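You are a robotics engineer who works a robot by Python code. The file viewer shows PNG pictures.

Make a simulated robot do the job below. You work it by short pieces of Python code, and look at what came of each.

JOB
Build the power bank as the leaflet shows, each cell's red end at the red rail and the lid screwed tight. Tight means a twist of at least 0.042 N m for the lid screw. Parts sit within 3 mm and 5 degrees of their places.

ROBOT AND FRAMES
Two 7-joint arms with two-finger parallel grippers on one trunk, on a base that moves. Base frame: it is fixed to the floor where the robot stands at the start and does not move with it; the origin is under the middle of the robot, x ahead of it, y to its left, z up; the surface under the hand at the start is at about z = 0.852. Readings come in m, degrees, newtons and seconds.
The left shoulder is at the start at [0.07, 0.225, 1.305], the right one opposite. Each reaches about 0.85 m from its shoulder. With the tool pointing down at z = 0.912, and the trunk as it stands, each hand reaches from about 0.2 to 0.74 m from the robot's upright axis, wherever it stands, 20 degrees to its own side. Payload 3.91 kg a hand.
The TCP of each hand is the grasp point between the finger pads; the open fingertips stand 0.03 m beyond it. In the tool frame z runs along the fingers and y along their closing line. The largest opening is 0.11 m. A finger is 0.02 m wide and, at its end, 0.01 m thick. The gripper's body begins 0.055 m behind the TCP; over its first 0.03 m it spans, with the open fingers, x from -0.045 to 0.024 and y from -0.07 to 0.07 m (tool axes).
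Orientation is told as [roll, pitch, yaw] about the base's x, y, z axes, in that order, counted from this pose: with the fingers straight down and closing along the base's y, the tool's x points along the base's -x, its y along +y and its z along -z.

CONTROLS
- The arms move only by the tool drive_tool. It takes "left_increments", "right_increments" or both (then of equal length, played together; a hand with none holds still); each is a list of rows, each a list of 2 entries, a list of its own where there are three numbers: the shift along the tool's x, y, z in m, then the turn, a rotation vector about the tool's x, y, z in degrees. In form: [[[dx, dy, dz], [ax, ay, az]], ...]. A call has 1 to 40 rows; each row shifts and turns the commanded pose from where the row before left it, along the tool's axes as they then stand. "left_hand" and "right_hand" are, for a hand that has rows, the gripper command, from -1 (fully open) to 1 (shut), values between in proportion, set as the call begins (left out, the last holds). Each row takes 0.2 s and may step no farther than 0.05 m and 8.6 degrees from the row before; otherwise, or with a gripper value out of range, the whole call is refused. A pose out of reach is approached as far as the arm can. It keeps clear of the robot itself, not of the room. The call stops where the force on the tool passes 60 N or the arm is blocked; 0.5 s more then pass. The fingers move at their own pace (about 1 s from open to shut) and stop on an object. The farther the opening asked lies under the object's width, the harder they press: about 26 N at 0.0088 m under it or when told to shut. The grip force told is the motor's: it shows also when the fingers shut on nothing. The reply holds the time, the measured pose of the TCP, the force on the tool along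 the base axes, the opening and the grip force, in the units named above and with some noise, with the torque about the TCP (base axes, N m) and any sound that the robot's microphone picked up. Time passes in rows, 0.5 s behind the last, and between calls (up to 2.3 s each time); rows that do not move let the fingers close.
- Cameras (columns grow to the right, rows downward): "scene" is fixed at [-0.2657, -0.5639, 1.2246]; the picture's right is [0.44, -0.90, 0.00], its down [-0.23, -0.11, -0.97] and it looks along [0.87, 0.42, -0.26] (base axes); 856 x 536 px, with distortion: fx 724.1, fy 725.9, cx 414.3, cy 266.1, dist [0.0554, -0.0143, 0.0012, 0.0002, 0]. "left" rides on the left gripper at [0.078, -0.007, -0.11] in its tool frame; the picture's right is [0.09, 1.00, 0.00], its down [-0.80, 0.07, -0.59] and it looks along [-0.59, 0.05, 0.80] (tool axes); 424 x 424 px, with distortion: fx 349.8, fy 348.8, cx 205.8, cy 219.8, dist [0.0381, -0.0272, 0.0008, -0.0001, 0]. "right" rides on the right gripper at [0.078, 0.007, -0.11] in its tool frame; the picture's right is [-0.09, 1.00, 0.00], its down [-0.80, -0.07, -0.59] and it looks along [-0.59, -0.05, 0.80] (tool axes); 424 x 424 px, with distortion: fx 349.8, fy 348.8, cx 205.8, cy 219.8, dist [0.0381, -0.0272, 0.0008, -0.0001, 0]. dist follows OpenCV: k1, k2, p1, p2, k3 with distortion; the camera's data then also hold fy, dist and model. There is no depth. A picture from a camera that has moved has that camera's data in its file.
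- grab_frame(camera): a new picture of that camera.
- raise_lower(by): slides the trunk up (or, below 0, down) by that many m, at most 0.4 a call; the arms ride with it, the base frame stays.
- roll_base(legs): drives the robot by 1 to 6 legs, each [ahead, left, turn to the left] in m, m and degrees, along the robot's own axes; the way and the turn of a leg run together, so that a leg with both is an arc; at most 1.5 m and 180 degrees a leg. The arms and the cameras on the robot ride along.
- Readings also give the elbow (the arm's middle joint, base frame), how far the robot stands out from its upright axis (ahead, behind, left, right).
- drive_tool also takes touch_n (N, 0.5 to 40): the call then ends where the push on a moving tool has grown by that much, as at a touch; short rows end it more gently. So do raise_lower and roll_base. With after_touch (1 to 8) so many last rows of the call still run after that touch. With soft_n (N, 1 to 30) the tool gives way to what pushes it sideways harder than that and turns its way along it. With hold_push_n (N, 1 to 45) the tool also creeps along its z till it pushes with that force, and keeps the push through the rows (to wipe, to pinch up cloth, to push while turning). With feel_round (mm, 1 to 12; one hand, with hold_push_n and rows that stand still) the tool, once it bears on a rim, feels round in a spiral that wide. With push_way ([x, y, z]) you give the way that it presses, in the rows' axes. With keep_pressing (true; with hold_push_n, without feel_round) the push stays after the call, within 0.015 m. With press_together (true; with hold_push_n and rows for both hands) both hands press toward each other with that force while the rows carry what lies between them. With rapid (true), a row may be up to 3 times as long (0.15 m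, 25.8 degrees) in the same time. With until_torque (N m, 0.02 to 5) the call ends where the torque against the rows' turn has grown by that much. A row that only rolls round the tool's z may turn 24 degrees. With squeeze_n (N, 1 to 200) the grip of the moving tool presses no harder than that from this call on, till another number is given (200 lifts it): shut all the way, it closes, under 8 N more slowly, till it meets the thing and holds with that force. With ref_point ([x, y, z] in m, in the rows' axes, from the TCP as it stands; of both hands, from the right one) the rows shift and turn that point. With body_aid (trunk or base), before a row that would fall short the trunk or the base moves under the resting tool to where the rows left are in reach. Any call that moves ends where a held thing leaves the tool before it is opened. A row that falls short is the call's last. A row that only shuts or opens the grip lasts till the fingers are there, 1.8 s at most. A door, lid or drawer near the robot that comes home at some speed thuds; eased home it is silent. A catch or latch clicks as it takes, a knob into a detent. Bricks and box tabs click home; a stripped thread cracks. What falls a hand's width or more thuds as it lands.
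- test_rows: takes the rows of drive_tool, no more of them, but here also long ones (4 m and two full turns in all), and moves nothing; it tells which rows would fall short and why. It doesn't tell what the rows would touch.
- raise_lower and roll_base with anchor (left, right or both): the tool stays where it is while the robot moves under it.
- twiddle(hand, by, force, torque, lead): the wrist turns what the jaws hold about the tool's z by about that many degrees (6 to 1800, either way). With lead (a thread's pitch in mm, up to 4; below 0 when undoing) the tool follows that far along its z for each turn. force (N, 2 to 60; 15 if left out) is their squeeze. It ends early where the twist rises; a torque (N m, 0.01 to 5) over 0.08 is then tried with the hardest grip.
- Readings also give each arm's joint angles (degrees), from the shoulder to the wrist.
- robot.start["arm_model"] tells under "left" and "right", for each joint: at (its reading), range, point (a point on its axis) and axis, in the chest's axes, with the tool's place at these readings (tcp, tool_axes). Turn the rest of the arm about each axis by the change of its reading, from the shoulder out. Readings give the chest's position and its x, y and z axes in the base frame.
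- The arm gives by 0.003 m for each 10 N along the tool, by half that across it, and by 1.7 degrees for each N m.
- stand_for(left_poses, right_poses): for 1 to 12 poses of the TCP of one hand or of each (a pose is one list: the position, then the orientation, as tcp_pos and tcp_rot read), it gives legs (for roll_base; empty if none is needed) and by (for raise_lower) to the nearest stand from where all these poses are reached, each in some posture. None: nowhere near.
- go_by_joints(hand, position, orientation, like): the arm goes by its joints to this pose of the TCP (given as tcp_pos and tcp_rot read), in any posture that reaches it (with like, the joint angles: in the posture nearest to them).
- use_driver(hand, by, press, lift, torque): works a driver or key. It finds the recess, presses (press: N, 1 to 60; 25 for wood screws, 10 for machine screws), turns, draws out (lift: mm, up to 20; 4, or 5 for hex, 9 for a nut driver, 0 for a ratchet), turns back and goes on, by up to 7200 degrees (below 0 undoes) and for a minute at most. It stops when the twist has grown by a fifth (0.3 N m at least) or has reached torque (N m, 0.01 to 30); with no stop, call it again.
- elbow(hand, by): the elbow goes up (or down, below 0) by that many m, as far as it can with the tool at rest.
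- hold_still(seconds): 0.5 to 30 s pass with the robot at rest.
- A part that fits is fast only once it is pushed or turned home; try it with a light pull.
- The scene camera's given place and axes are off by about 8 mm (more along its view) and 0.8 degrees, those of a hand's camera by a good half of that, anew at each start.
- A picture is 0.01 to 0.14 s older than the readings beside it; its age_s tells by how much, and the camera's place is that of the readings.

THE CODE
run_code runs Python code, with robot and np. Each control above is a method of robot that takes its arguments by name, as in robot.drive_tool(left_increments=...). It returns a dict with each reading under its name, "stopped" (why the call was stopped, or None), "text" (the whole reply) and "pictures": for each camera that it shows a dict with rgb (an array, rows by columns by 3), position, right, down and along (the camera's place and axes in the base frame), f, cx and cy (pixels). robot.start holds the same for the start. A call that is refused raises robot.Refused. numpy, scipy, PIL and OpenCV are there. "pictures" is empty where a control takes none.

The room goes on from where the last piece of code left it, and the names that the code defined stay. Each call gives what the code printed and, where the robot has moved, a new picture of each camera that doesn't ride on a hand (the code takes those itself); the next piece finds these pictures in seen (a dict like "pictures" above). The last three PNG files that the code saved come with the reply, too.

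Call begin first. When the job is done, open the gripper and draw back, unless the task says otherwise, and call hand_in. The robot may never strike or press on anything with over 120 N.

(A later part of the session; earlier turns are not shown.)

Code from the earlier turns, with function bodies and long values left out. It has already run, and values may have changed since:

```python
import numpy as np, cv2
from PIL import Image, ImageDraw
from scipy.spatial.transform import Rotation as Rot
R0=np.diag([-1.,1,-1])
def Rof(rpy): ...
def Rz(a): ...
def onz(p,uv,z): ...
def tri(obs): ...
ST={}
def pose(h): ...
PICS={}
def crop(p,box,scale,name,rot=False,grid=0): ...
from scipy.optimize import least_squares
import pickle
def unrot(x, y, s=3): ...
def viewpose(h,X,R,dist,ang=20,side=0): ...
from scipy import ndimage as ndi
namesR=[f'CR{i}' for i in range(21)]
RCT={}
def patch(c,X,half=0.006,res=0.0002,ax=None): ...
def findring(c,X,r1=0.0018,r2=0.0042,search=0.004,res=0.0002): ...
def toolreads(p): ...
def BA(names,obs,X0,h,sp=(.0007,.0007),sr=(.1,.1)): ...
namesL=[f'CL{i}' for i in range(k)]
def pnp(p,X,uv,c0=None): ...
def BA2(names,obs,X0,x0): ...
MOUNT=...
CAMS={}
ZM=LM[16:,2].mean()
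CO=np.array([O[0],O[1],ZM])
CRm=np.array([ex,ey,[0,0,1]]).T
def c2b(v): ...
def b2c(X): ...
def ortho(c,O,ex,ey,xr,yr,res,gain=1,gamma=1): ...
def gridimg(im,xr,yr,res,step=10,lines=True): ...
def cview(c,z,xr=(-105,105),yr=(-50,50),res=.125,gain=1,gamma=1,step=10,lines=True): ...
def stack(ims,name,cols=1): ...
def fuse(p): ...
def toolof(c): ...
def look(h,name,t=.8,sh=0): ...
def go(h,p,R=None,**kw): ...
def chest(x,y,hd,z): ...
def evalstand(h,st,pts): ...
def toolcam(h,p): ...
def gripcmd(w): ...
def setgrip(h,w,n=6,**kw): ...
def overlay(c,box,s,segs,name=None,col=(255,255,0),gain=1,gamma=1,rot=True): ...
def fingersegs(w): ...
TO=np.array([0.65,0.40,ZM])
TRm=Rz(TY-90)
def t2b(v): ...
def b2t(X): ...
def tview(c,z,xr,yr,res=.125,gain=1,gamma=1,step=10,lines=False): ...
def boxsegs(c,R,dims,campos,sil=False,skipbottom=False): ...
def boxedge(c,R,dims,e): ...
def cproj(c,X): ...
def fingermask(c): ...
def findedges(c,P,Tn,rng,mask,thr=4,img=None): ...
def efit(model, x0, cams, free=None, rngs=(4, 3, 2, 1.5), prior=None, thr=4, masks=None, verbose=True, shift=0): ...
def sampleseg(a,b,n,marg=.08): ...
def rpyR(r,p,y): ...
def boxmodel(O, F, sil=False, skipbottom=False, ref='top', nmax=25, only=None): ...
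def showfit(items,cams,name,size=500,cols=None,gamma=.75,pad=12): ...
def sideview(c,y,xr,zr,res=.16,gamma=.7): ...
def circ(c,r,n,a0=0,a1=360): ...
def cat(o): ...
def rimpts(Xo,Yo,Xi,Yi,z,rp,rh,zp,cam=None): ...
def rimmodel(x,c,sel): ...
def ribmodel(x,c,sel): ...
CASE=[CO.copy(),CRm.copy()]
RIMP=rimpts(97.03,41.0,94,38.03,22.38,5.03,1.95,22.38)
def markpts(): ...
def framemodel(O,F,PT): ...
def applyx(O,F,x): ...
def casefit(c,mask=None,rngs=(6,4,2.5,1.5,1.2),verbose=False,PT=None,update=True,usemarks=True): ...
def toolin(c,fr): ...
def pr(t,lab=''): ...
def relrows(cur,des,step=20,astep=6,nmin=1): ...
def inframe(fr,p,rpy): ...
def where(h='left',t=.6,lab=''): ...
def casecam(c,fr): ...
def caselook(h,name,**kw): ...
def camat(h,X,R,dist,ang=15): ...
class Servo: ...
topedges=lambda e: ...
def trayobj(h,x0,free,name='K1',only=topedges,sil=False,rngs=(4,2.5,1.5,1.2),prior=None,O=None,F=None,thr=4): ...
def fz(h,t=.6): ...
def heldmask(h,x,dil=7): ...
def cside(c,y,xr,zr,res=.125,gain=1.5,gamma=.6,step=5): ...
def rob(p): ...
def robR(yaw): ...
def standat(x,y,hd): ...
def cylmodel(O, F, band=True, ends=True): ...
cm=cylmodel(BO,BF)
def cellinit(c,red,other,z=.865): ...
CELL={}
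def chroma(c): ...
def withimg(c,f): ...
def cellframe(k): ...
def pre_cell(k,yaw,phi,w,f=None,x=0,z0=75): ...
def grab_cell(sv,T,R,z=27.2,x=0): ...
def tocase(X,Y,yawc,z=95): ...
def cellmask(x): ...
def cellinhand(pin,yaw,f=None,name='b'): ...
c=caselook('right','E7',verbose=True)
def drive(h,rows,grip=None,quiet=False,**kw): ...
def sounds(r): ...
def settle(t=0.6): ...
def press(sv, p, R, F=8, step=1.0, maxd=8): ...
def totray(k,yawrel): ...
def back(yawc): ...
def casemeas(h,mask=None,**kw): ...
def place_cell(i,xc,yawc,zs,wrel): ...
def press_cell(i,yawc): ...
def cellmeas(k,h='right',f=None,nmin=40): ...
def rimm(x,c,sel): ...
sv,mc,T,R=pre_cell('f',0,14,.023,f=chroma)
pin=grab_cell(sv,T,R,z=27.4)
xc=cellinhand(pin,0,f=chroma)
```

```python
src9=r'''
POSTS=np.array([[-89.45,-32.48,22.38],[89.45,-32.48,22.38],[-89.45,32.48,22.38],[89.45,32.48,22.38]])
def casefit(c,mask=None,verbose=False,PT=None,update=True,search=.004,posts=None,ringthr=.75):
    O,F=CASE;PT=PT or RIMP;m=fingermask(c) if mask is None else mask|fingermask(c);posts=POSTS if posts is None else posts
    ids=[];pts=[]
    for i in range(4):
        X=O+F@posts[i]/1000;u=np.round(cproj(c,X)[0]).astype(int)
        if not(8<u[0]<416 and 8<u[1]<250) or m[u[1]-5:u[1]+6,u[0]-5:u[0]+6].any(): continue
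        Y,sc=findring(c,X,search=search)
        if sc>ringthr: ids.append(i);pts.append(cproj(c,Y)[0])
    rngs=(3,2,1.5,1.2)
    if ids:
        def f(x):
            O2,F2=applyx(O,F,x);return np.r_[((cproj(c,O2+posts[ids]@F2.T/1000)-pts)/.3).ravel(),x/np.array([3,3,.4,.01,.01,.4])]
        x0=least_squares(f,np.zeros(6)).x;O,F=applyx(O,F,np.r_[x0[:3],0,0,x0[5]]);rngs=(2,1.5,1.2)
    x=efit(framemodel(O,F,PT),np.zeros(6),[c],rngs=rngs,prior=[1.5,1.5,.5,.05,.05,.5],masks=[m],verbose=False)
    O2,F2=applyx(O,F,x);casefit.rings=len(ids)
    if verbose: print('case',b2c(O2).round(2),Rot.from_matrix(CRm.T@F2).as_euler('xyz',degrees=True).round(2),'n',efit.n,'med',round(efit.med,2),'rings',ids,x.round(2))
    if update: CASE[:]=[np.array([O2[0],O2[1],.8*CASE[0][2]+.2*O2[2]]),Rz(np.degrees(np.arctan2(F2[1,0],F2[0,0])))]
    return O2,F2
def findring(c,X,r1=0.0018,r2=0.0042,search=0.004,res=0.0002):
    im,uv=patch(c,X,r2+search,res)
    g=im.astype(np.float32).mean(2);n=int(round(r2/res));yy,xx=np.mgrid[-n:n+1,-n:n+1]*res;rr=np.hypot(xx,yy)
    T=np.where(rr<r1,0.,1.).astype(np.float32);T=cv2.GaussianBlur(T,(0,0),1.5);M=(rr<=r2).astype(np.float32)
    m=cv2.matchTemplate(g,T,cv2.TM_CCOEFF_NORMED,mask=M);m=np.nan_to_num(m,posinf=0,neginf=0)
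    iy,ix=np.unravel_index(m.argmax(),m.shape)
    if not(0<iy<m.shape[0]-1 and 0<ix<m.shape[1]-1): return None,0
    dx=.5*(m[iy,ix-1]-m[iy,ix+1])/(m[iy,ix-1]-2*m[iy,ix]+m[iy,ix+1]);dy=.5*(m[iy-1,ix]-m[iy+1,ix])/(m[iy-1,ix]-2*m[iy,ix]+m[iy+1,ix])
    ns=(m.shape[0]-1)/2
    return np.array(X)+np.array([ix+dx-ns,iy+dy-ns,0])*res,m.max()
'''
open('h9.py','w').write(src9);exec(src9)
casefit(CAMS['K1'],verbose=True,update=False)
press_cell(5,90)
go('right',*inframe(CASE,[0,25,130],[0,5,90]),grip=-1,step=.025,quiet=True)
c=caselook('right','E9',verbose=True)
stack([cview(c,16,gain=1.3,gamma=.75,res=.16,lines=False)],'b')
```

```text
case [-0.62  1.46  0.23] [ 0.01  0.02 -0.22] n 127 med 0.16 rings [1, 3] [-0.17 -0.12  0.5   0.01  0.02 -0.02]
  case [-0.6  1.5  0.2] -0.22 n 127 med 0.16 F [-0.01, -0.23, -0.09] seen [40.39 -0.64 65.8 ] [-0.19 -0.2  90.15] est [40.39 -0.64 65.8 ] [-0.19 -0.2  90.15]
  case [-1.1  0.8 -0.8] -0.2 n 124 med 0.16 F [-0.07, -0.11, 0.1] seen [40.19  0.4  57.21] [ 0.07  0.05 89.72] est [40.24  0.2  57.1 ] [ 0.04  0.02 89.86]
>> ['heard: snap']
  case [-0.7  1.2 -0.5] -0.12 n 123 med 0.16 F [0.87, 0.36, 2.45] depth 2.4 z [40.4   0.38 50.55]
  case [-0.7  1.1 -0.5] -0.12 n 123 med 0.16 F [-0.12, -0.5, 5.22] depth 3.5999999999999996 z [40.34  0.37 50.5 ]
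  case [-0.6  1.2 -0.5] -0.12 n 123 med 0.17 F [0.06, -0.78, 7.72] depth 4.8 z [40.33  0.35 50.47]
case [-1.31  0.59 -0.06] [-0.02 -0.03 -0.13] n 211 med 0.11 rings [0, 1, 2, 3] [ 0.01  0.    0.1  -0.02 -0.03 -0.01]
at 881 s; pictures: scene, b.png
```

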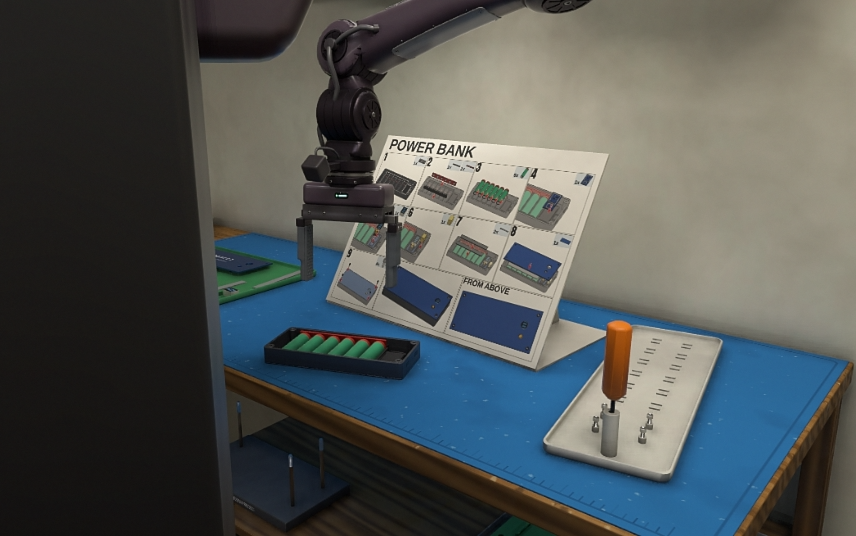

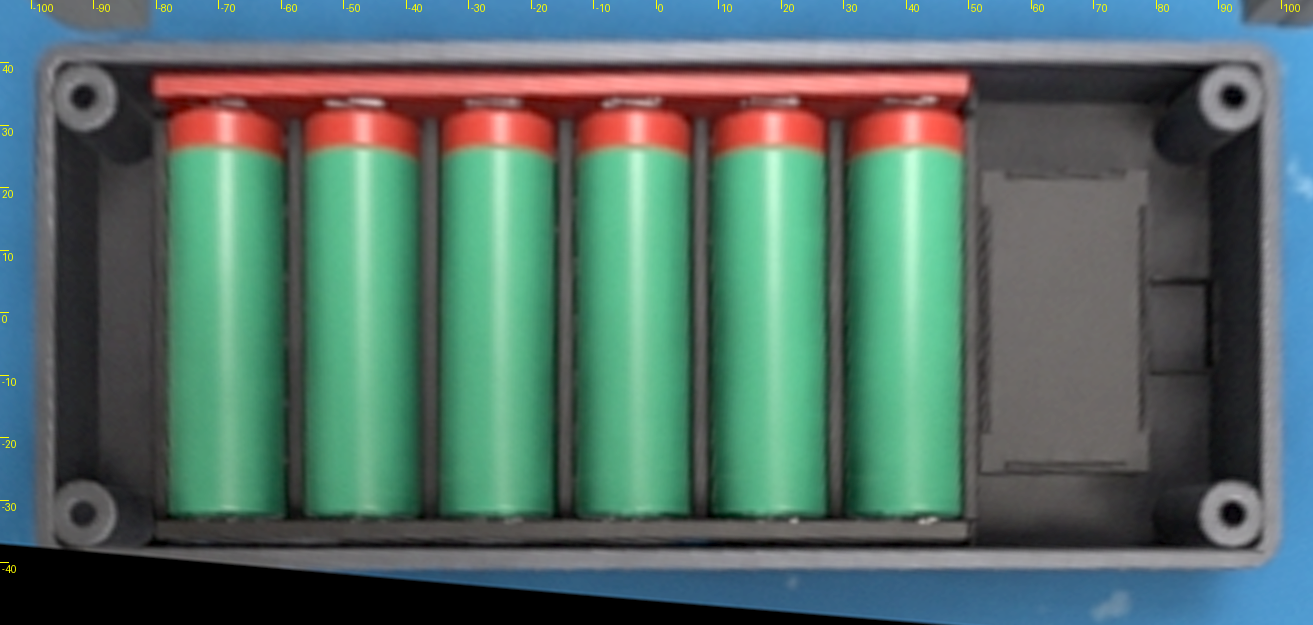

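```python
ims=[];SEAT=[]
for k,(yaw,tilt) in enumerate([(90,0),(180,0),(-90,0),(-90,12),(-170,-12)]):
    R=CASE[1]@Rof([0,tilt,yaw]);p=viewpose('right',c2b([75,0,5]),R,.185,ang=18)
    go('right',p,R,quiet=True,step=.03)
    c=caselook('right',f'S{k}',verbose=True);SEAT.append(c);print(b2c(c['position']))
stack([cview(c,5,(48,102),(-32,32),.11,gain=1.8,gamma=.7,step=5,lines=False) for c in SEAT],'a',3)
```

```text
case [-0.71  1.08 -0.5 ] [ 0.01  0.01 -0.1 ] n 105 med 0.28 rings [1, 3] [ 0.07 -0.05 -0.03  0.01  0.01  0.05]
[ 73.1302 -60.5493 184.2895]
case [-1.33  1.18 -0.38] [ 0.   -0.01 -0.16] n 120 med 0.19 rings [1, 3] [ 0.2   0.03  0.06  0.   -0.01  0.  ]
[134.1259  -0.9426 184.8327]
case [-0.83  0.68  0.12] [-0.01  0.   -0.07] n 110 med 0.24 rings [1, 3] [ 0.14 -0.07  0.27 -0.01  0.    0.07]
[ 79.9751  56.2924 185.2225]
case [-1.37  0.75 -0.64] [ 0.   -0.01 -0.13] n 104 med 0.26 rings [1, 3] [ 0.21 -0.01 -0.07  0.   -0.01  0.03]
[ 77.4038  18.7562 191.1485]
case [-0.71  0.84  0.12] [ 0.   -0.   -0.16] n 132 med 0.12 rings [1, 3] [ 0.11  0.16  0.33  0.   -0.   -0.06]
[168.9315  14.2519 170.6743]
at 897 s; pictures: scene, a.png
```

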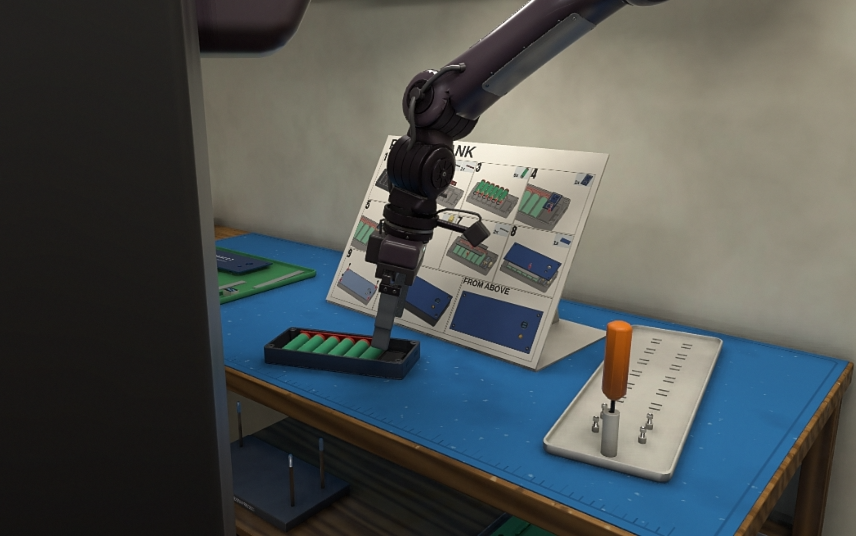

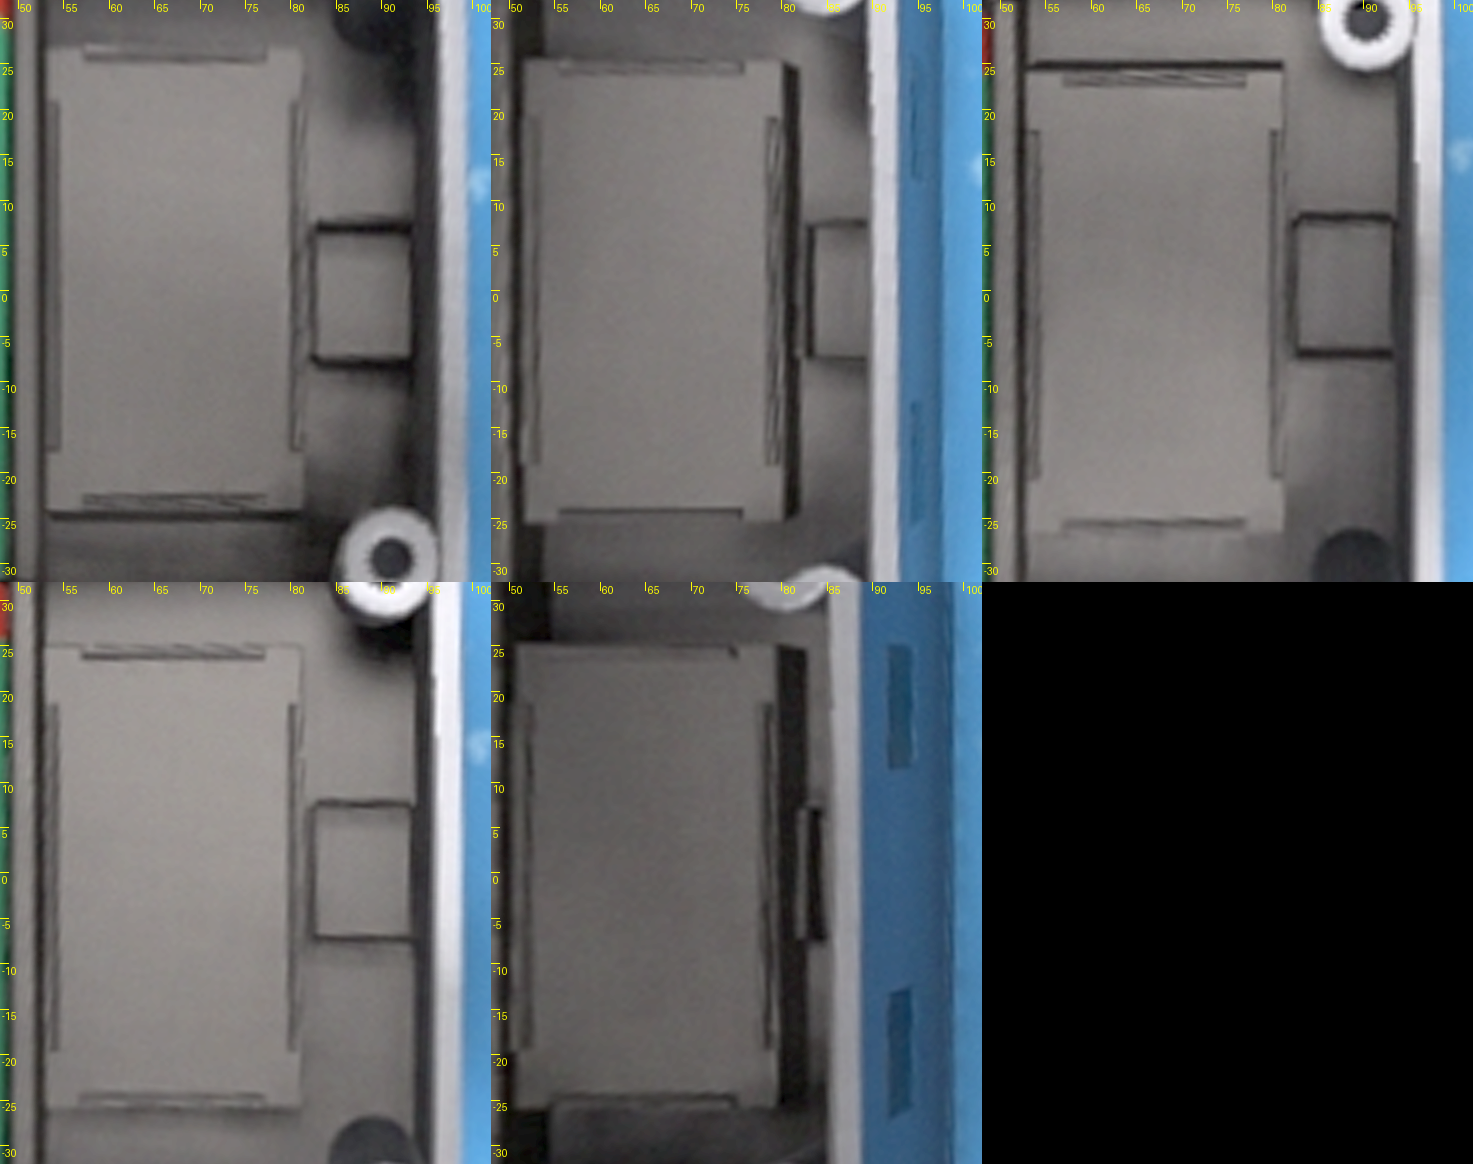

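```python
def vis(c,pts):
    uv=cproj(c,c2b(pts));m=fingermask(c);u=np.round(uv).astype(int)
    return ((u>=0)&(u<424)).all() and not m[u[:,1],u[:,0]].any()
pts=[[55,-24,8],[55,24,8],[80,24,8],[80,-24,8],[93,0,4]]
VS=[c for c in [CAMS[n] for n in namesR+namesL]+SEAT+[CAMS['E9c']] if vis(c,pts)];print(len(VS))
def avgview(cs,z,xr,yr,res,gain=1.8,gamma=.7,O=None,F=None,step=2):
    O=CO if O is None else O;F=CRm if F is None else F
    a=np.mean([ortho(c,O+F[:,2]*z/1000,F[:,0],F[:,1],xr,yr,res,gain,gamma) for c in cs],0)
    return gridimg(a,xr,yr,res,step,False)
def seatm(x,c,sel):
    cx,hx,hy,z=x;o=[sampleseg([cx-hx+1,s*hy,z],[cx-11,s*hy,z],3,0) for s in(1,-1)]+[sampleseg([cx+11,s*hy,z],[cx+hx-1,s*hy,z],3,0) for s in(1,-1)]+[sampleseg([cx+hx,s*20,z],[cx+hx,s*24,z],4,0) for s in(1,-1)]
    P,T=cat(o);return c2b(P),T@CRm.T,0
efit(seatm,[67,13.8,24.8,8.5],VS,rngs=(2,1.5,1.2),thr=2.5)
stack([avgview(VS,z,(50,98),(-28,28),.1,step=4) for z in(5,8.5,10)],'a',3)
```

```text
20
efit [33.37 47.78 24.82  8.95] n 327 med px 0.26
at 897 s; pictures: a.png
```

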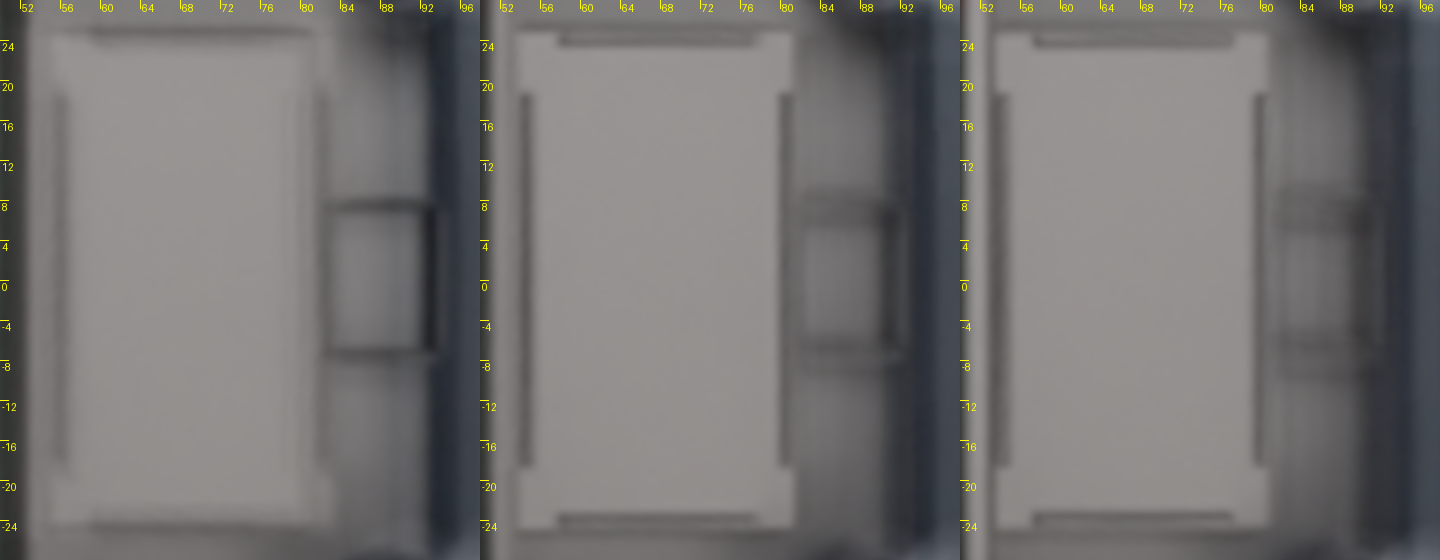

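```python
pickle.dump((PICS,CAMS,MOUNT,RCT,CO,CRm,CASE,ZM),open('pics.pkl','wb'))
P,Rt=pose('right');go('right',[P[0]-.02,P[1],1.02],Rof([0,0,120]),quiet=True,step=.03)
go('right',rob([.38,-.2,1.12]),robR(90),step=.03)
standat(.09,.08,-35)
```

```text
right p=[ 0.4478 -0.1364  1.1189] rot=[0.4, 0.0, 127.8] F=[-0.7, -0.3, 0.3] T=[0.02, 0.01, 0.01] open=0.1094 gf=0.0 j=[106.0, 51.8, -114.6, 124.5, -74.8, 1.6, 70.8]
[0.0899, 0.0728, -36.3] None [0.5113, -0.055, 1.148] [0.2782, -0.3116, 1.1179]
at 904 s; pictures: scene
```

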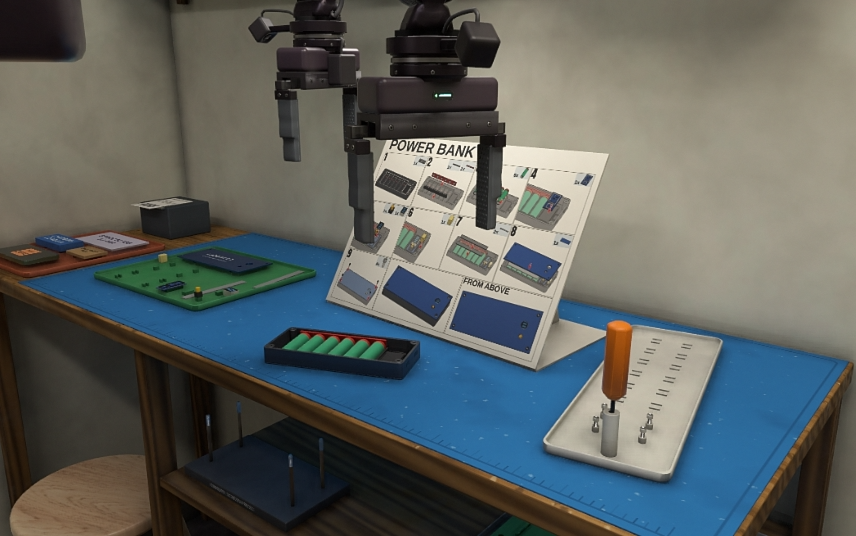

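```python
go('right',rob([.36,-.36,1.1]),robR(90),step=.03,quiet=True)
go('left',[0.54,0.05,1.03],Rof([0,0,-100]),step=.03,quiet=True)
go('left',[0.6,0.25,.98],Rof([0,0,-60]),step=.03,quiet=True)
XB=onz(CAMS['T4'],unrot(290,715),.865);XG=onz(CAMS['T4'],unrot(917,515),.868);XN=onz(CAMS['T4'],unrot(818,795),.874)
print(b2t(XB),b2t(XG),b2t(XN))
for n,yaw in[('B0',-14),('B1',-104),('B2',-194),('B3',-284)]:
    R=Rof([0,0,yaw]);go('left',viewpose('left',XB,R,.18,ang=20),R,step=.03,quiet=True);look('left',n)
def around(c,X,r=60,size=480,gamma=.8):
    u=np.round(cproj(c,X)[0]).astype(int);im=np.clip(255*(c['rgb']/255.)**gamma,0,255).astype(np.uint8)
    return Image.fromarray(im).crop((u[0]-r,u[1]-r,u[0]+r,u[1]+r)).resize((size,size),Image.BICUBIC).rotate(180)
stack([around(CAMS[f'B{i}'],XB,60,600) for i in range(4)],'a',2)
```

```text
[ 62.0294 -13.9019  12.9397] [172.7201  30.7652  15.9397] [152.6746 -19.0562  21.9397]
at 924 s; pictures: scene, a.png
```

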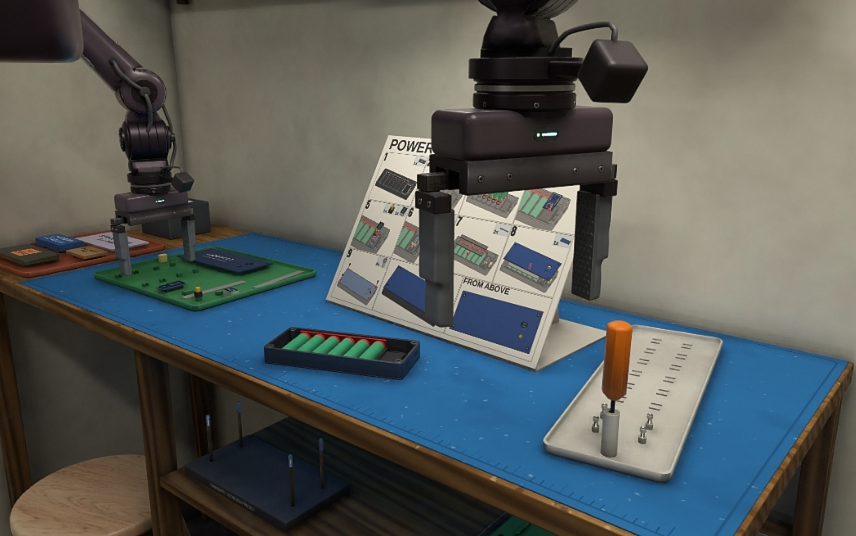

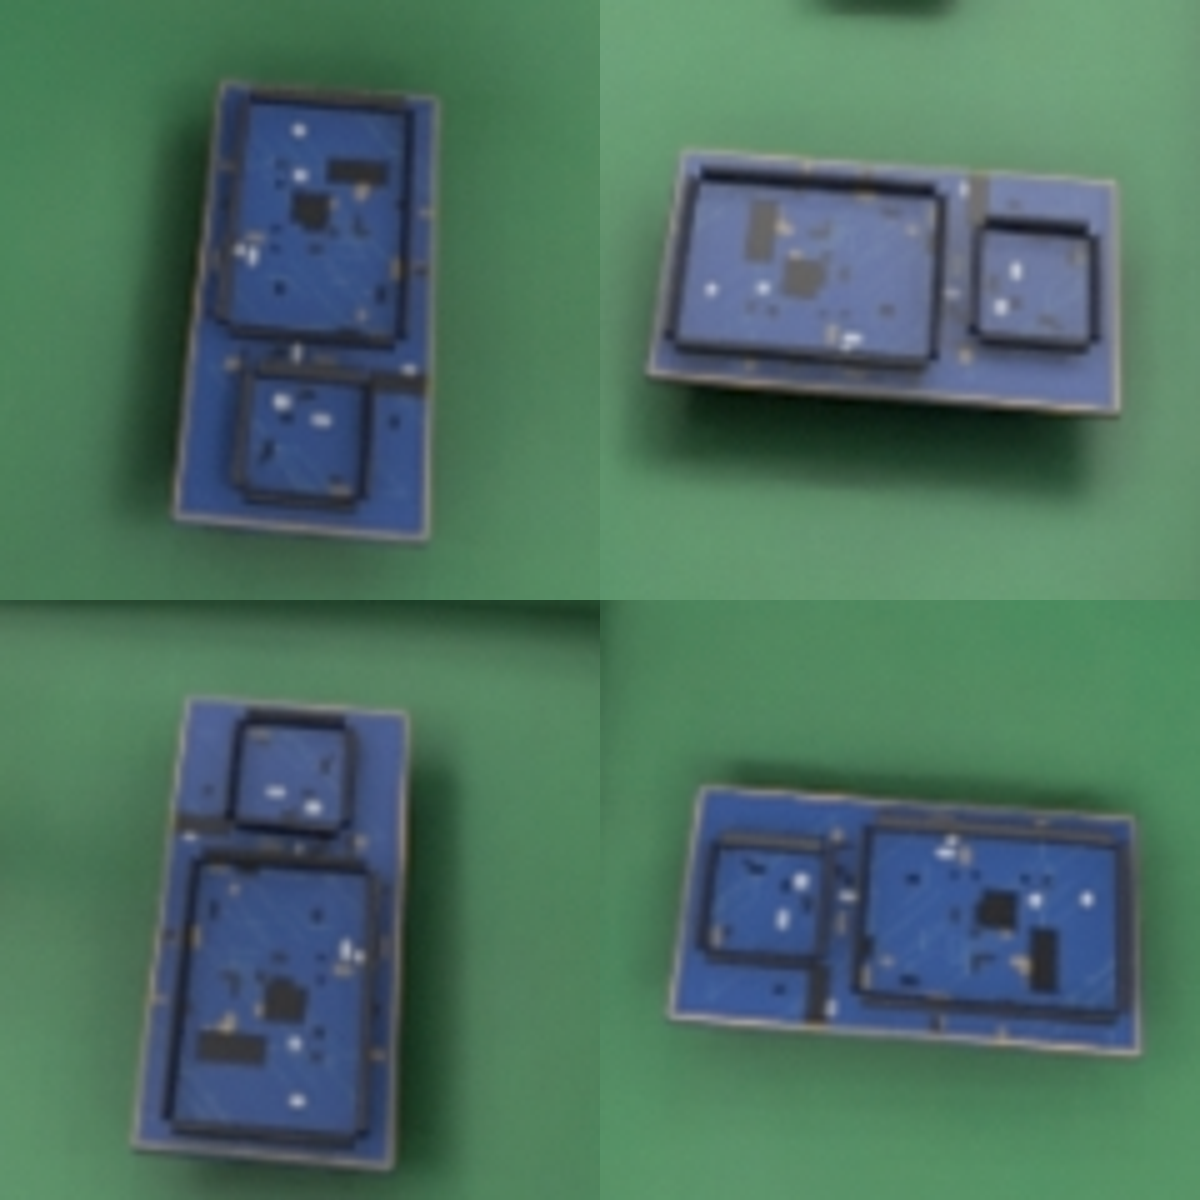

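```python
BC=[CAMS[f'B{i}'] for i in range(4)]
cs4=[[(221,80),(438,101),(429,540),(175,516)],[(651-600,375),(684-600,151),(1116-600,183),(1118-600,413)],[(392,1167-600),(134,1143-600),(189,698-600),(407,713-600)],[(1134-600,818-600),(1140-600,1053-600),(669-600,1016-600),(704-600,788-600)]]
def fromaround(c,X,xy,r=60,size=600):
    u=np.round(cproj(c,X)[0]).astype(int);s=size/(2*r);return (u[0]+r-(xy[0]+.5)/s-.5,u[1]+r-(xy[1]+.5)/s-.5)
Xs=np.array([tri([(BC[i],fromaround(BC[i],XB,cs4[i][k])) for i in range(4)])[0] for k in range(4)]);print(b2t(Xs))
cc=b2t(Xs.mean(0))
bmS=boxmodel(TO,TRm,sil=True)
xbd=efit(bmS,[*cc,0,0,.6,24,46,1.6],BC,free=[0,1,2,5,6,7],rngs=(2.5,1.5,1.2),shift=.4,prior=[2,2,1,1,1,2,1,1,.3])
BCs=efit.cams;fr=applyx(TO,TRm,xbd)
stack([avgview(BCs,z,(-16,16),(-26,26),.07,gain=1.2,gamma=.8,O=fr[0],F=fr[1],step=2) for z in(0,1.5,3)],'a',3)
```

```text
[[ 51.7167   9.6169  12.7764]
 [ 75.2255   9.8051  12.5404]
 [ 75.7528 -35.2504  12.3866]
 [ 52.2946 -35.4033  12.425 ]]
efit [ 63.69 -12.97  13.11   0.     0.     0.66  23.85  45.25   1.6 ] n 352 med px 0.18 shift [[0.32, 0.05, -0.56], [0.17, 0.59, -0.29], [-0.44, -0.16, -0.14], [-0.05, -0.48, 1.03]]
at 924 s; pictures: a.png
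```

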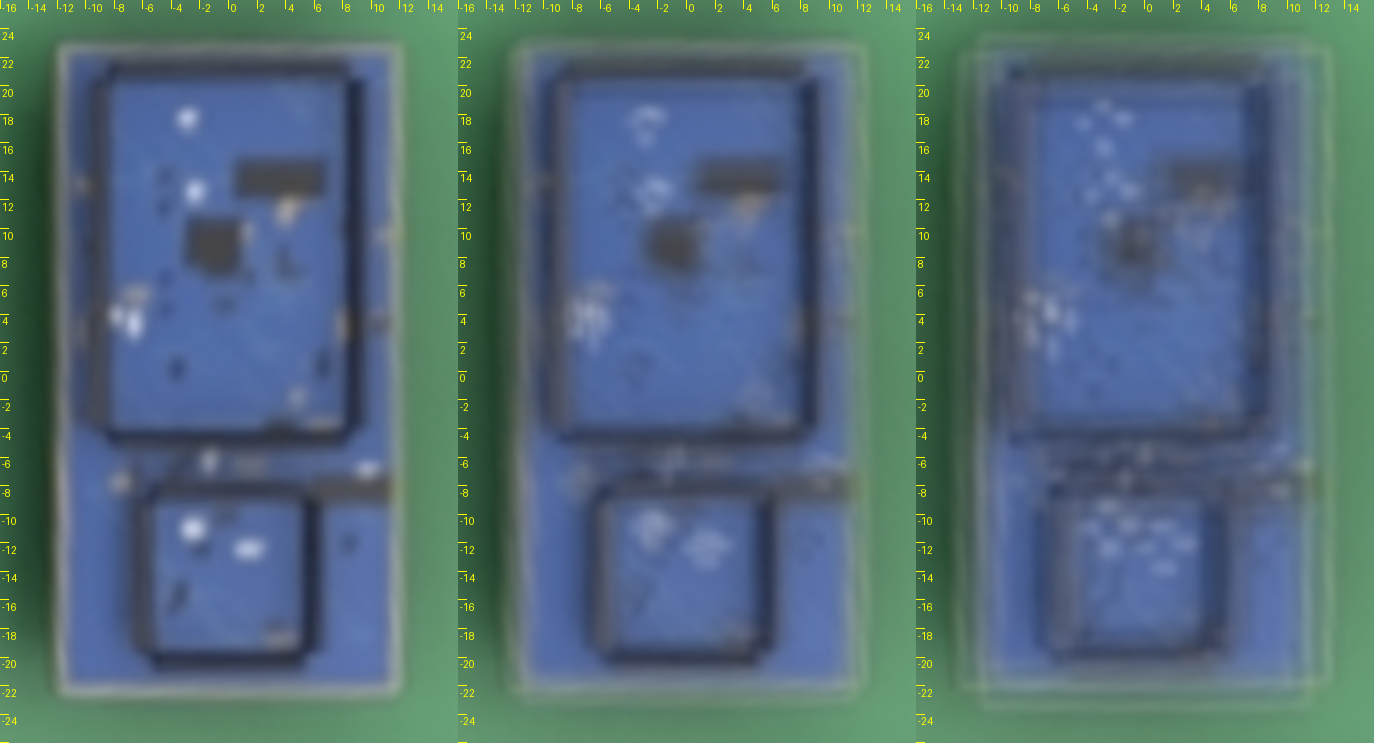

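```python
xbd=np.array([63.7,-13.0,12.9,0,0,.66,23.85,45.25,1.6]);fr=applyx(TO,TRm,xbd);R180=Rof([0,0,180])
go('left',*inframe(fr,[0,0,55],[0,0,180]),grip=gripcmd(.056),step=.02,quiet=True)
mb=trayobj('left',xbd,[0,1,2,5],only=None,sil=True,rngs=(4,2.5,1.5,1.2),prior=[3,3,.4,.1,.1,2,.5,.3,.3]);sv=Servo('left',mb)
sv.path([[0,0,48],[0,0,42],[0,0,36]],R180)
showfit([(mb.m,mb.x)],[mb.c],'a',600,pad=30)
```

```text
obj [ 62.43 -13.23  12.12   0.     0.     0.74  23.85  45.25   1.6 ] n 88 med 0.12
seen [ 0.72 -1.09 56.86] [ -0.11   0.13 179.81] est [ 0.72 -1.09 56.86] [ -0.11   0.13 179.81]
  obj [ 63.29 -12.97  11.92   0.     0.     0.67  23.85  45.25   1.6 ] n 88 med 0.12
seen [ 0.19  0.46 46.94] [  -0.04    0.11 -179.73] est [ 0.1   0.23 47.47] [  -0.02    0.06 -179.86]
  obj [ 62.83 -13.07  11.64   0.     0.     0.77  23.85  45.25   1.6 ] n 88 med 0.14
seen [-0.27  0.72 41.1 ] [  -0.02    0.17 -179.8 ] est [-0.09  0.24 41.7 ] [  -0.01    0.06 -179.93]
  obj [ 63.42 -13.16  13.53   0.     0.     0.57  23.85  45.25   1.6 ] n 88 med 0.32
seen [-0.68 -0.33 34.38] [  0.38  -0.25 179.93] est [-0.17 -0.08 35.59] [  0.09  -0.06 179.98]
at 931 s; pictures: scene, a.png
```

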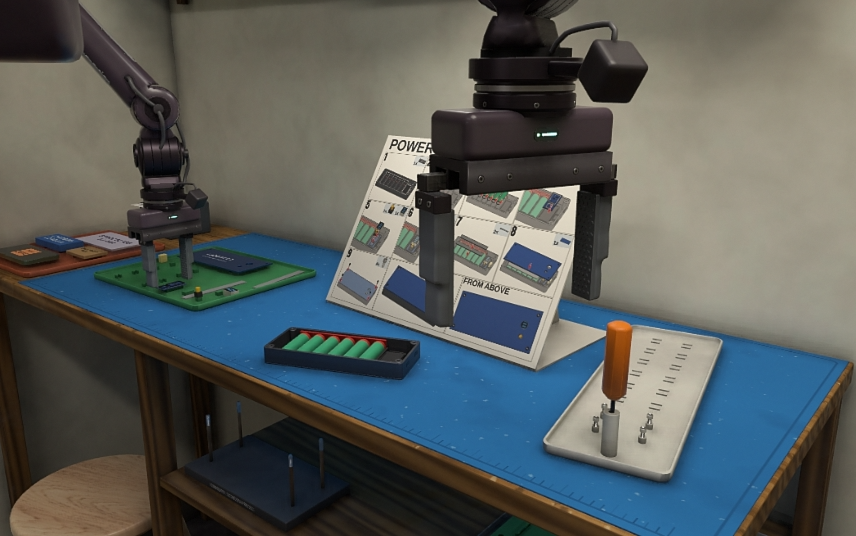

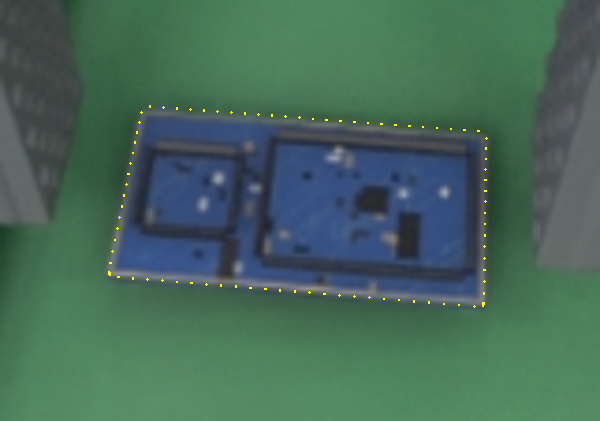

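```python
xbd[:3]=[63.1,-13.1,12.4]
mb=trayobj('left',xbd,[0,1,5],only=None,sil=True,rngs=(3,2,1.5,1.2));sv.meas=mb;sv.est=None
setgrip('left',.051,n=3,quiet=True)
sv.path([[0,0,33],[0,0,30]],R180)
sv.to([0,0,27.4],R180,step=2,touch_n=4);cur=sv.see();pin=R0@cur[1].T@(-cur[0]);print(pin)
r=setgrip('left',None,n=4,squeeze_n=15)
drive('left',[[[0,0,-.003],[0,0,0]]]*3+[[[0,0,-.012],[0,0,0]]]*3)
go('left',[0.56,0.15,.94],Rof([0,0,90]),step=.02,quiet=True)
c=look('left','H2');tc=toolcam('left',c)
hs=boxmodel(np.zeros(3),R0,sil=True)
xh=efit(hs,[pin[0],0,pin[2],0,0,180,23.85,45.25,1.6],[tc],free=[0,1,2,3,4,5],rngs=(3,2,1.5,1.2),prior=[2,1,.4,1,1,1,.1,.1,1],masks=[np.zeros((424,424),bool)])
showfit([(hs,xh)],[tc],'a',700,pad=25)
```

```text
obj [ 63.15 -12.84  12.4    0.     0.     0.54  23.85  45.25   1.6 ] n 88 med 0.22
seen [ 0.42 -0.58 35.2 ] [   0.46   -0.28 -180.  ] est [ 0.42 -0.58 35.2 ] [   0.46   -0.28 -180.  ]
  obj [ 63.7  -12.93  12.4    0.     0.     0.67  23.85  45.25   1.6 ] n 88 med 0.28
seen [-0.85  1.13 32.59] [ -0.17  -0.22 179.86] est [-0.42  0.56 32.8 ] [ -0.09  -0.11 179.93]
  obj [ 63.86 -13.23  12.4    0.     0.     0.57  23.85  45.25   1.6 ] n 65 med 0.18
seen [-1.37 -0.06 30.53] [ -0.38   0.2  179.9 ] est [-0.46 -0.02 30.18] [ -0.13   0.07 179.97]
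  obj [ 63.9  -13.63  12.4    0.     0.     0.64  23.85  45.25   1.6 ] n 67 med 0.17
seen [-1.49 -0.17 27.95] [ -0.42   0.23 179.83] est [-0.37 -0.04 27.54] [ -0.1    0.06 179.96]
[ -1.3788   0.0317 -27.9557]
left p=[0.623  0.3419 0.8909] rot=[-0.2, 0.2, 77.3] F=[0.4, -0.1, -0.4] T=[-0.03, -0.02, 0.0] open=0.0452 gf=14.5 j=[56.9, 86.3, -110.0, 88.5, -36.5, -0.7, -154.5]
left p=[0.6225 0.3407 0.9364] rot=[-0.2, 0.2, 77.3] F=[0.2, -0.7, 0.0] T=[0.03, -0.02, 0.0] open=0.0452 gf=14.7 j=[60.0, 93.1, -105.6, 95.2, -44.0, -2.1, -155.7]
efit [  0.11  -0.   -28.57  -1.13  -3.72 180.46  23.85  45.25   1.6 ] n 88 med px 0.14
at 944 s; pictures: scene, a.png
```

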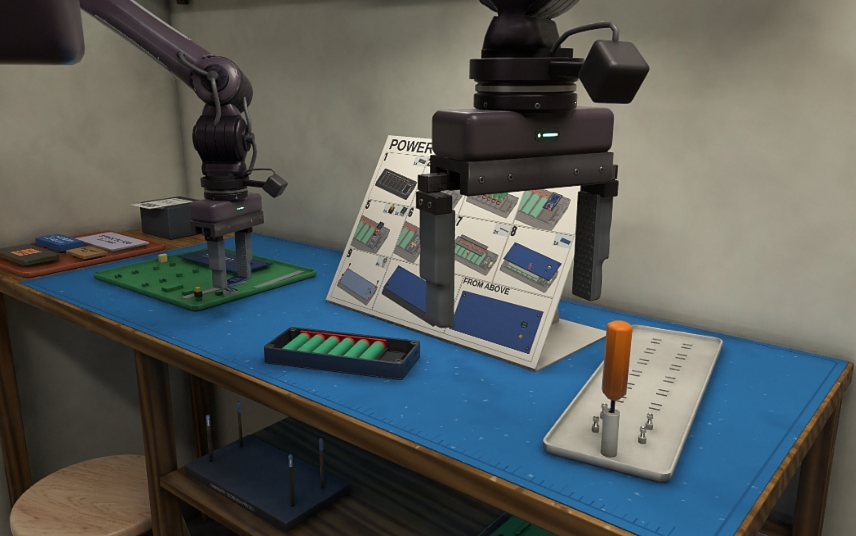

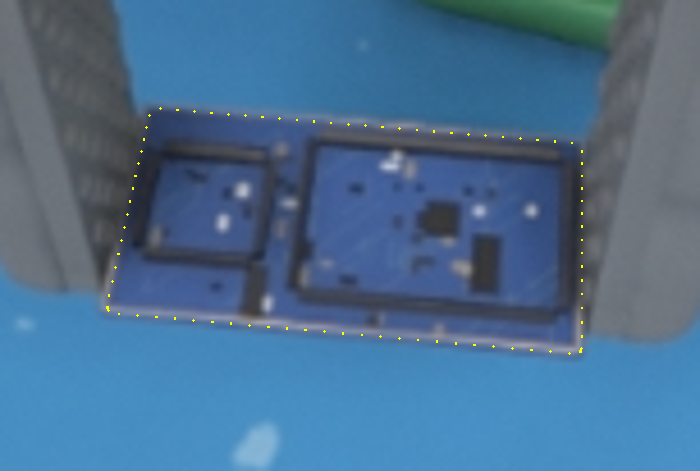

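```python
src10=r'''
def mktemplate(cams,fr,xr,yr,res,z=0):
    gx=np.arange(xr[0],xr[1],res);gy=np.arange(yr[1],yr[0],-res)
    P=np.stack(np.meshgrid(gx,gy),-1).reshape(-1,2);P=np.c_[P,np.full(len(P),z)]
    return P,np.mean([nrm(samp(c,fr[0]+P@fr[1].T/1000)) for c in cams],0)
def samp(c,X,blur=.5):
    k='_b'
    if k not in c: c[k]=cv2.GaussianBlur(c['rgb'].astype(np.float32),(0,0),blur)
    uv=cproj(c,X);return np.stack([ndi.map_coordinates(c[k][...,i],[uv[:,1],uv[:,0]],order=1,mode='nearest') for i in range(3)],1).astype(float)
def nrm(a): a=a-a.mean(0);return a/a.std(0)
def tfit(c,tp,O,F,x0,free=(0,1,2,5),prior=(3,3,.5,.3,.3,2),search=1.5,verbose=True,sel=None):
    P,T=tp
    if sel is not None: P,T=P[sel],nrm(T[sel])
    x0=np.array(x0[:6],float);free=list(free);w=1/np.sqrt(len(P)/60)/.35
    def im(x): fr=applyx(O,F,x);return (nrm(samp(c,fr[0]+P@fr[1].T/1000))-T).ravel()
    g=np.arange(-search,search+.01,.5);best=min(((np.mean(im(x0+[a,b,0,0,0,0])**2),a,b) for a in g for b in g));xs=x0+[best[1],best[2],0,0,0,0]
    def f(v): x=x0.copy();x[free]=v;return np.r_[im(x)*w,((x-x0)/np.array(prior))[free]]
    def jac(v):
        J=[]
        for i in range(len(v)): d=np.zeros(len(v));d[i]=.06 if free[i]<2 else .2;J.append((f(v+d)-f(v-d))/(2*d[i]))
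        return np.array(J).T
    s=least_squares(f,xs[free],jac=jac,max_nfev=20);x=x0.copy();x[free]=s.x;tfit.ncc=1-np.mean(im(x)**2)/2
    if verbose: print('tfit',x.round(2),'ncc',round(tfit.ncc,3))
    return x
'''
open('h10.py','w').write(src10);exec(src10)
x_=np.array([63.69,-12.97,13.11,0,0,.66]);frb=applyx(TO,TRm,x_)
TPB=mktemplate(BCs,frb,(-10.5,10.5),(-21,21),.3)
for c_ in BCs: tfit(c_,TPB,TO,TRm,x_,prior=(3,3,2,1,1,2))
print('pre-grasp');xp=tfit(toolcam('left',PICS['K1']),TPB,np.zeros(3),R0,[-1.4,0,-28,0,0,180],prior=(3,3,2,1,1,2))
print('in hand');xh6=tfit(tc,TPB,np.zeros(3),R0,[-1.4,0,-28,0,0,180],prior=(3,3,2,1,1,2))
tfit(tc,TPB,np.zeros(3),R0,[-1.4,0,-28,0,0,180],free=range(6),prior=(3,3,2,2,2,2))
```

```text
tfit [ 63.57 -12.97  11.97   0.     0.     0.55] ncc 0.96
tfit [ 63.22 -12.97  14.21   0.     0.     0.54] ncc 0.89
tfit [ 63.68 -13.09  12.46   0.     0.     0.77] ncc 0.948
tfit [ 64.13 -12.7   13.84   0.     0.     0.73] ncc 0.925
pre-grasp
tfit [ -0.63  -0.19 -28.07   0.     0.   179.93] ncc 0.873
in hand
tfit [ -0.54   0.39 -27.56   0.     0.   179.94] ncc 0.848
tfit [ -0.78   0.36 -27.14   0.16  -1.39 179.87] ncc 0.85
at 944 s; pictures: none, as the robot has not moved
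```

```python
X,Y=66.7,0.2
go('left',*inframe(CASE,[X-20,Y+20,110],[0,0,180]),step=.025,quiet=True)
c=look('left','K1');casefit(c,verbose=True,search=.006)
go('left',*inframe(CASE,[X,Y,85],[0,0,180]),step=.02,quiet=True)
sv=Servo('left',casemeas('left',heldmask('left',[-.6,0,-27.8,0,0,0,24,46,1.6])))
sv.path([[X,Y,z] for z in(70,60,53,48,45)],R180)
r=sv.to([X,Y,38.5],R180,step=.7,touch_n=2.5);sv.see()
crop(PICS['K1'],(90,50,330,250),4,'a',rot=True)
```

```text
case [-2.28 -0.07 -0.16] [-0.  -0.  -0.1] n 117 med 0.25 rings [1, 3] [ 0.08  0.03  0.1  -0.   -0.    0.04]
  case [-1.6  0.5 -0.3] -0.23 n 83 med 0.26 F [-0.22, 0.15, 0.2] seen [67.31 -1.57 86.  ] [  0.28  -0.07 179.92] est [67.31 -1.57 86.  ] [  0.28  -0.07 179.92]
  case [-1.8  0.8 -0.5] -0.3 n 73 med 0.33 F [-0.06, 0.15, -0.32] seen [67.63  0.89 70.82] [  0.22  -0.08 179.96] est [67.16  0.55 70.41] [  0.11  -0.04 179.98]
  case [-1.6  1.  -0.1] -0.18 n 73 med 0.31 F [0.16, 0.13, -0.24] seen [67.51  0.04 60.66] [ -0.35   0.03 179.96] est [66.97  0.15 60.22] [ -0.12   0.01 179.99]
  case [-1.8  0.1 -0.7] -0.06 n 72 med 0.36 F [-0.3, -0.14, -0.03] seen [66.59 -0.02 53.38] [ -0.37   0.06 179.86] est [66.67  0.14 53.09] [ -0.09   0.01 179.96]
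  case [-1.3  0.7  0.6] -0.19 n 72 med 0.45 F [0.23, -0.29, -0.08] Traceback (most recent call last):
  File "code95", line 7, in <module>
    sv.path([[X,Y,z] for z in(70,60,53,48,45)],R180)
    ~~~~~~~^^^^^^^^^^^^^^^^^^^^^^^^^^^^^^^^^^^^^^^^^
  File "code73", line 8, in meas
    showfit([(framemodel(*fr,RIMP),np.zeros(6))],[c],'a',800);CASE[:]=old;raise RuntimeError('doubtful case fit')
                                                                          ^^^^^^^^^^^^^^^^^^^^^^^^^^^^^^^^^^^^^^^
RuntimeError: doubtful case fit
at 956 s; pictures: scene, a.png
```

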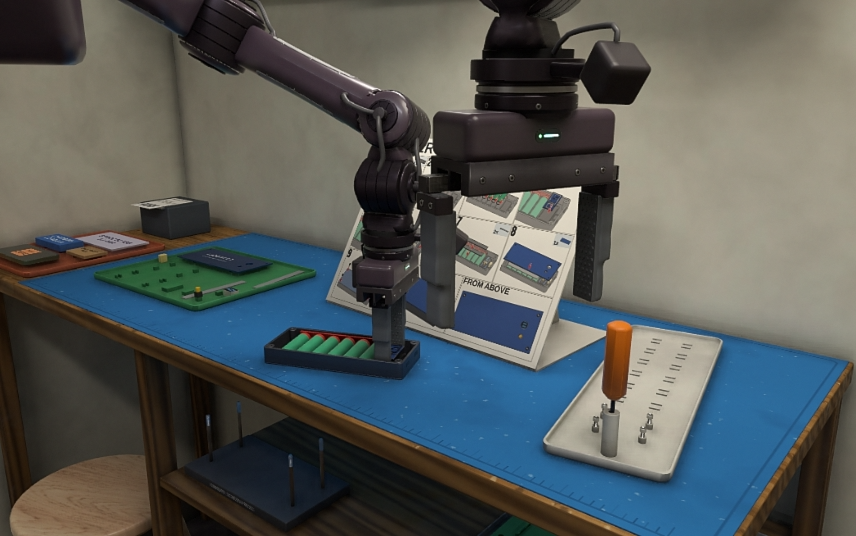

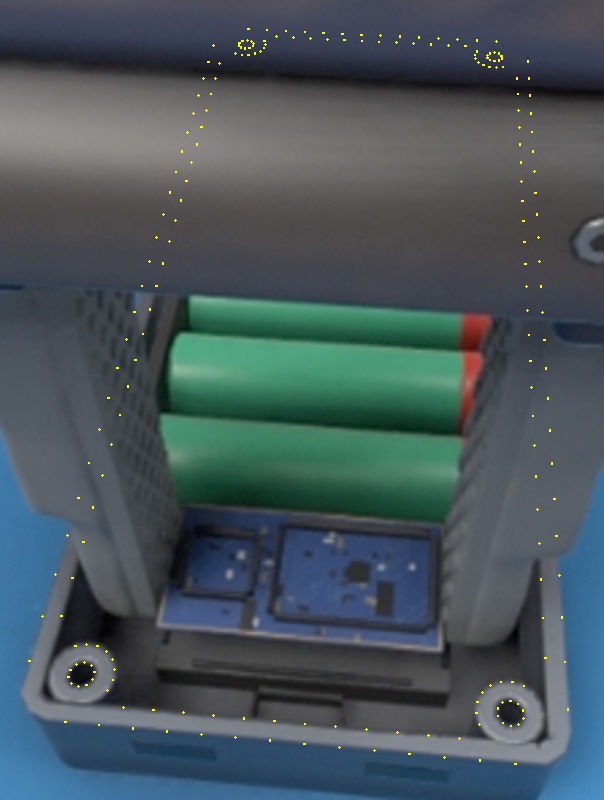

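```python
def casemeas(h,mask=None,**kw):
    def meas():
        old=[a.copy() for a in CASE]
        c=look(h,'K1');fr=casefit(c,mask=mask,**kw);meas.c=c;meas.fr=fr;meas.cc=casecam(c,fr)
        print('  case',b2c(fr[0]).round(1),round(np.degrees(np.arctan2(*(CRm.T@fr[1])[[1,0],0])),2),'r',casefit.rings,'n',efit.n,'med',round(efit.med,2),'F',ST[h+'_mean force'],end=' ')
        if efit.n<35 or efit.med>(.7 if casefit.rings>1 else .45) or np.linalg.norm(fr[0]-old[0])>.004:
            showfit([(framemodel(*fr,RIMP),np.zeros(6))],[c],'a',800);CASE[:]=old;raise RuntimeError('doubtful case fit')
        return toolin(c,fr)
    return meas
def endpts(sx):
    o=[sampleseg([sx*94,-25,22.38],[sx*94,25,22.38],12,0)]
    for t in(1,-1):
        c=[sx*89.45,t*32.48,22.38];o.append(circ(c,1.95,14));a=np.degrees(np.arctan2(-t,-sx));o.append(circ(c,5.03,12,a-70,a+90))
        o+=[sampleseg([-80,t*38.03,22.38],[80,t*38.03,22.38],24,0),sampleseg([-88,t*41,22.38],[88,t*41,22.38],24,0)]
    return cat(o)
ENDP=endpts(1)
sv.meas=casemeas('left',heldmask('left',[-.6,0,-27.8,0,0,0,24,46,1.6]),PT=ENDP)
sv.see();sv.path([[X,Y,z] for z in(45.5,43.5)],R180)
r=sv.to([X,Y,38.5],R180,step=.7,touch_n=2.5);sv.see()
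crop(PICS['K1'],(90,80,330,230),4,'a',rot=True)
```

```text
case [-1.1  0.7  0.7] -0.16 r 2 n 74 med 0.21 F [-0.32, -0.07, -0.13] seen [66.28 -0.16 47.25] [   0.1     0.03 -179.84] est [66.62  0.13 47.85] [   0.02    0.01 -179.97]
  case [-1.3  0.9  0.6] -0.12 r 2 n 74 med 0.24 F [-0.06, -0.04, -0.24] seen [65.91  0.18 45.5 ] [   0.08   -0.   -179.8 ] est [66.54  0.2  45.5 ] [   0.02   -0.   -179.96]
  case [-0.5  0.3  0.1] -0.2 r 2 n 74 med 0.23 F [-0.18, 0.09, -0.28] seen [66.05 -0.43 43.32] [   0.09   -0.05 -179.73] est [66.57  0.07 43.46] [   0.02   -0.01 -179.95]
left p=[ 0.4971 -0.1549  0.8915] rot=[0.1, 0.0, 98.6] F=[0.5, 0.3, 0.3] T=[-0.02, -0.02, 0.0] open=0.0452 gf=14.7 j=[62.3, 15.7, -97.2, 68.2, -65.8, -19.2, -85.1] STOP:stopped in row 7 (left hand): the force on the tool changed by as much as was asked; the commanded pose now lies on the row's line, as far along as the tool got
  case [-1.1  0.1 -0.2] -0.27 r 2 n 70 med 0.27 F [-0.36, 0.04, -0.16] seen [66.5  -0.54 40.32] [   0.15    0.01 -179.68] est [66.5  -0.54 40.32] [   0.15    0.01 -179.68]
at 962 s; pictures: scene, a.png
```

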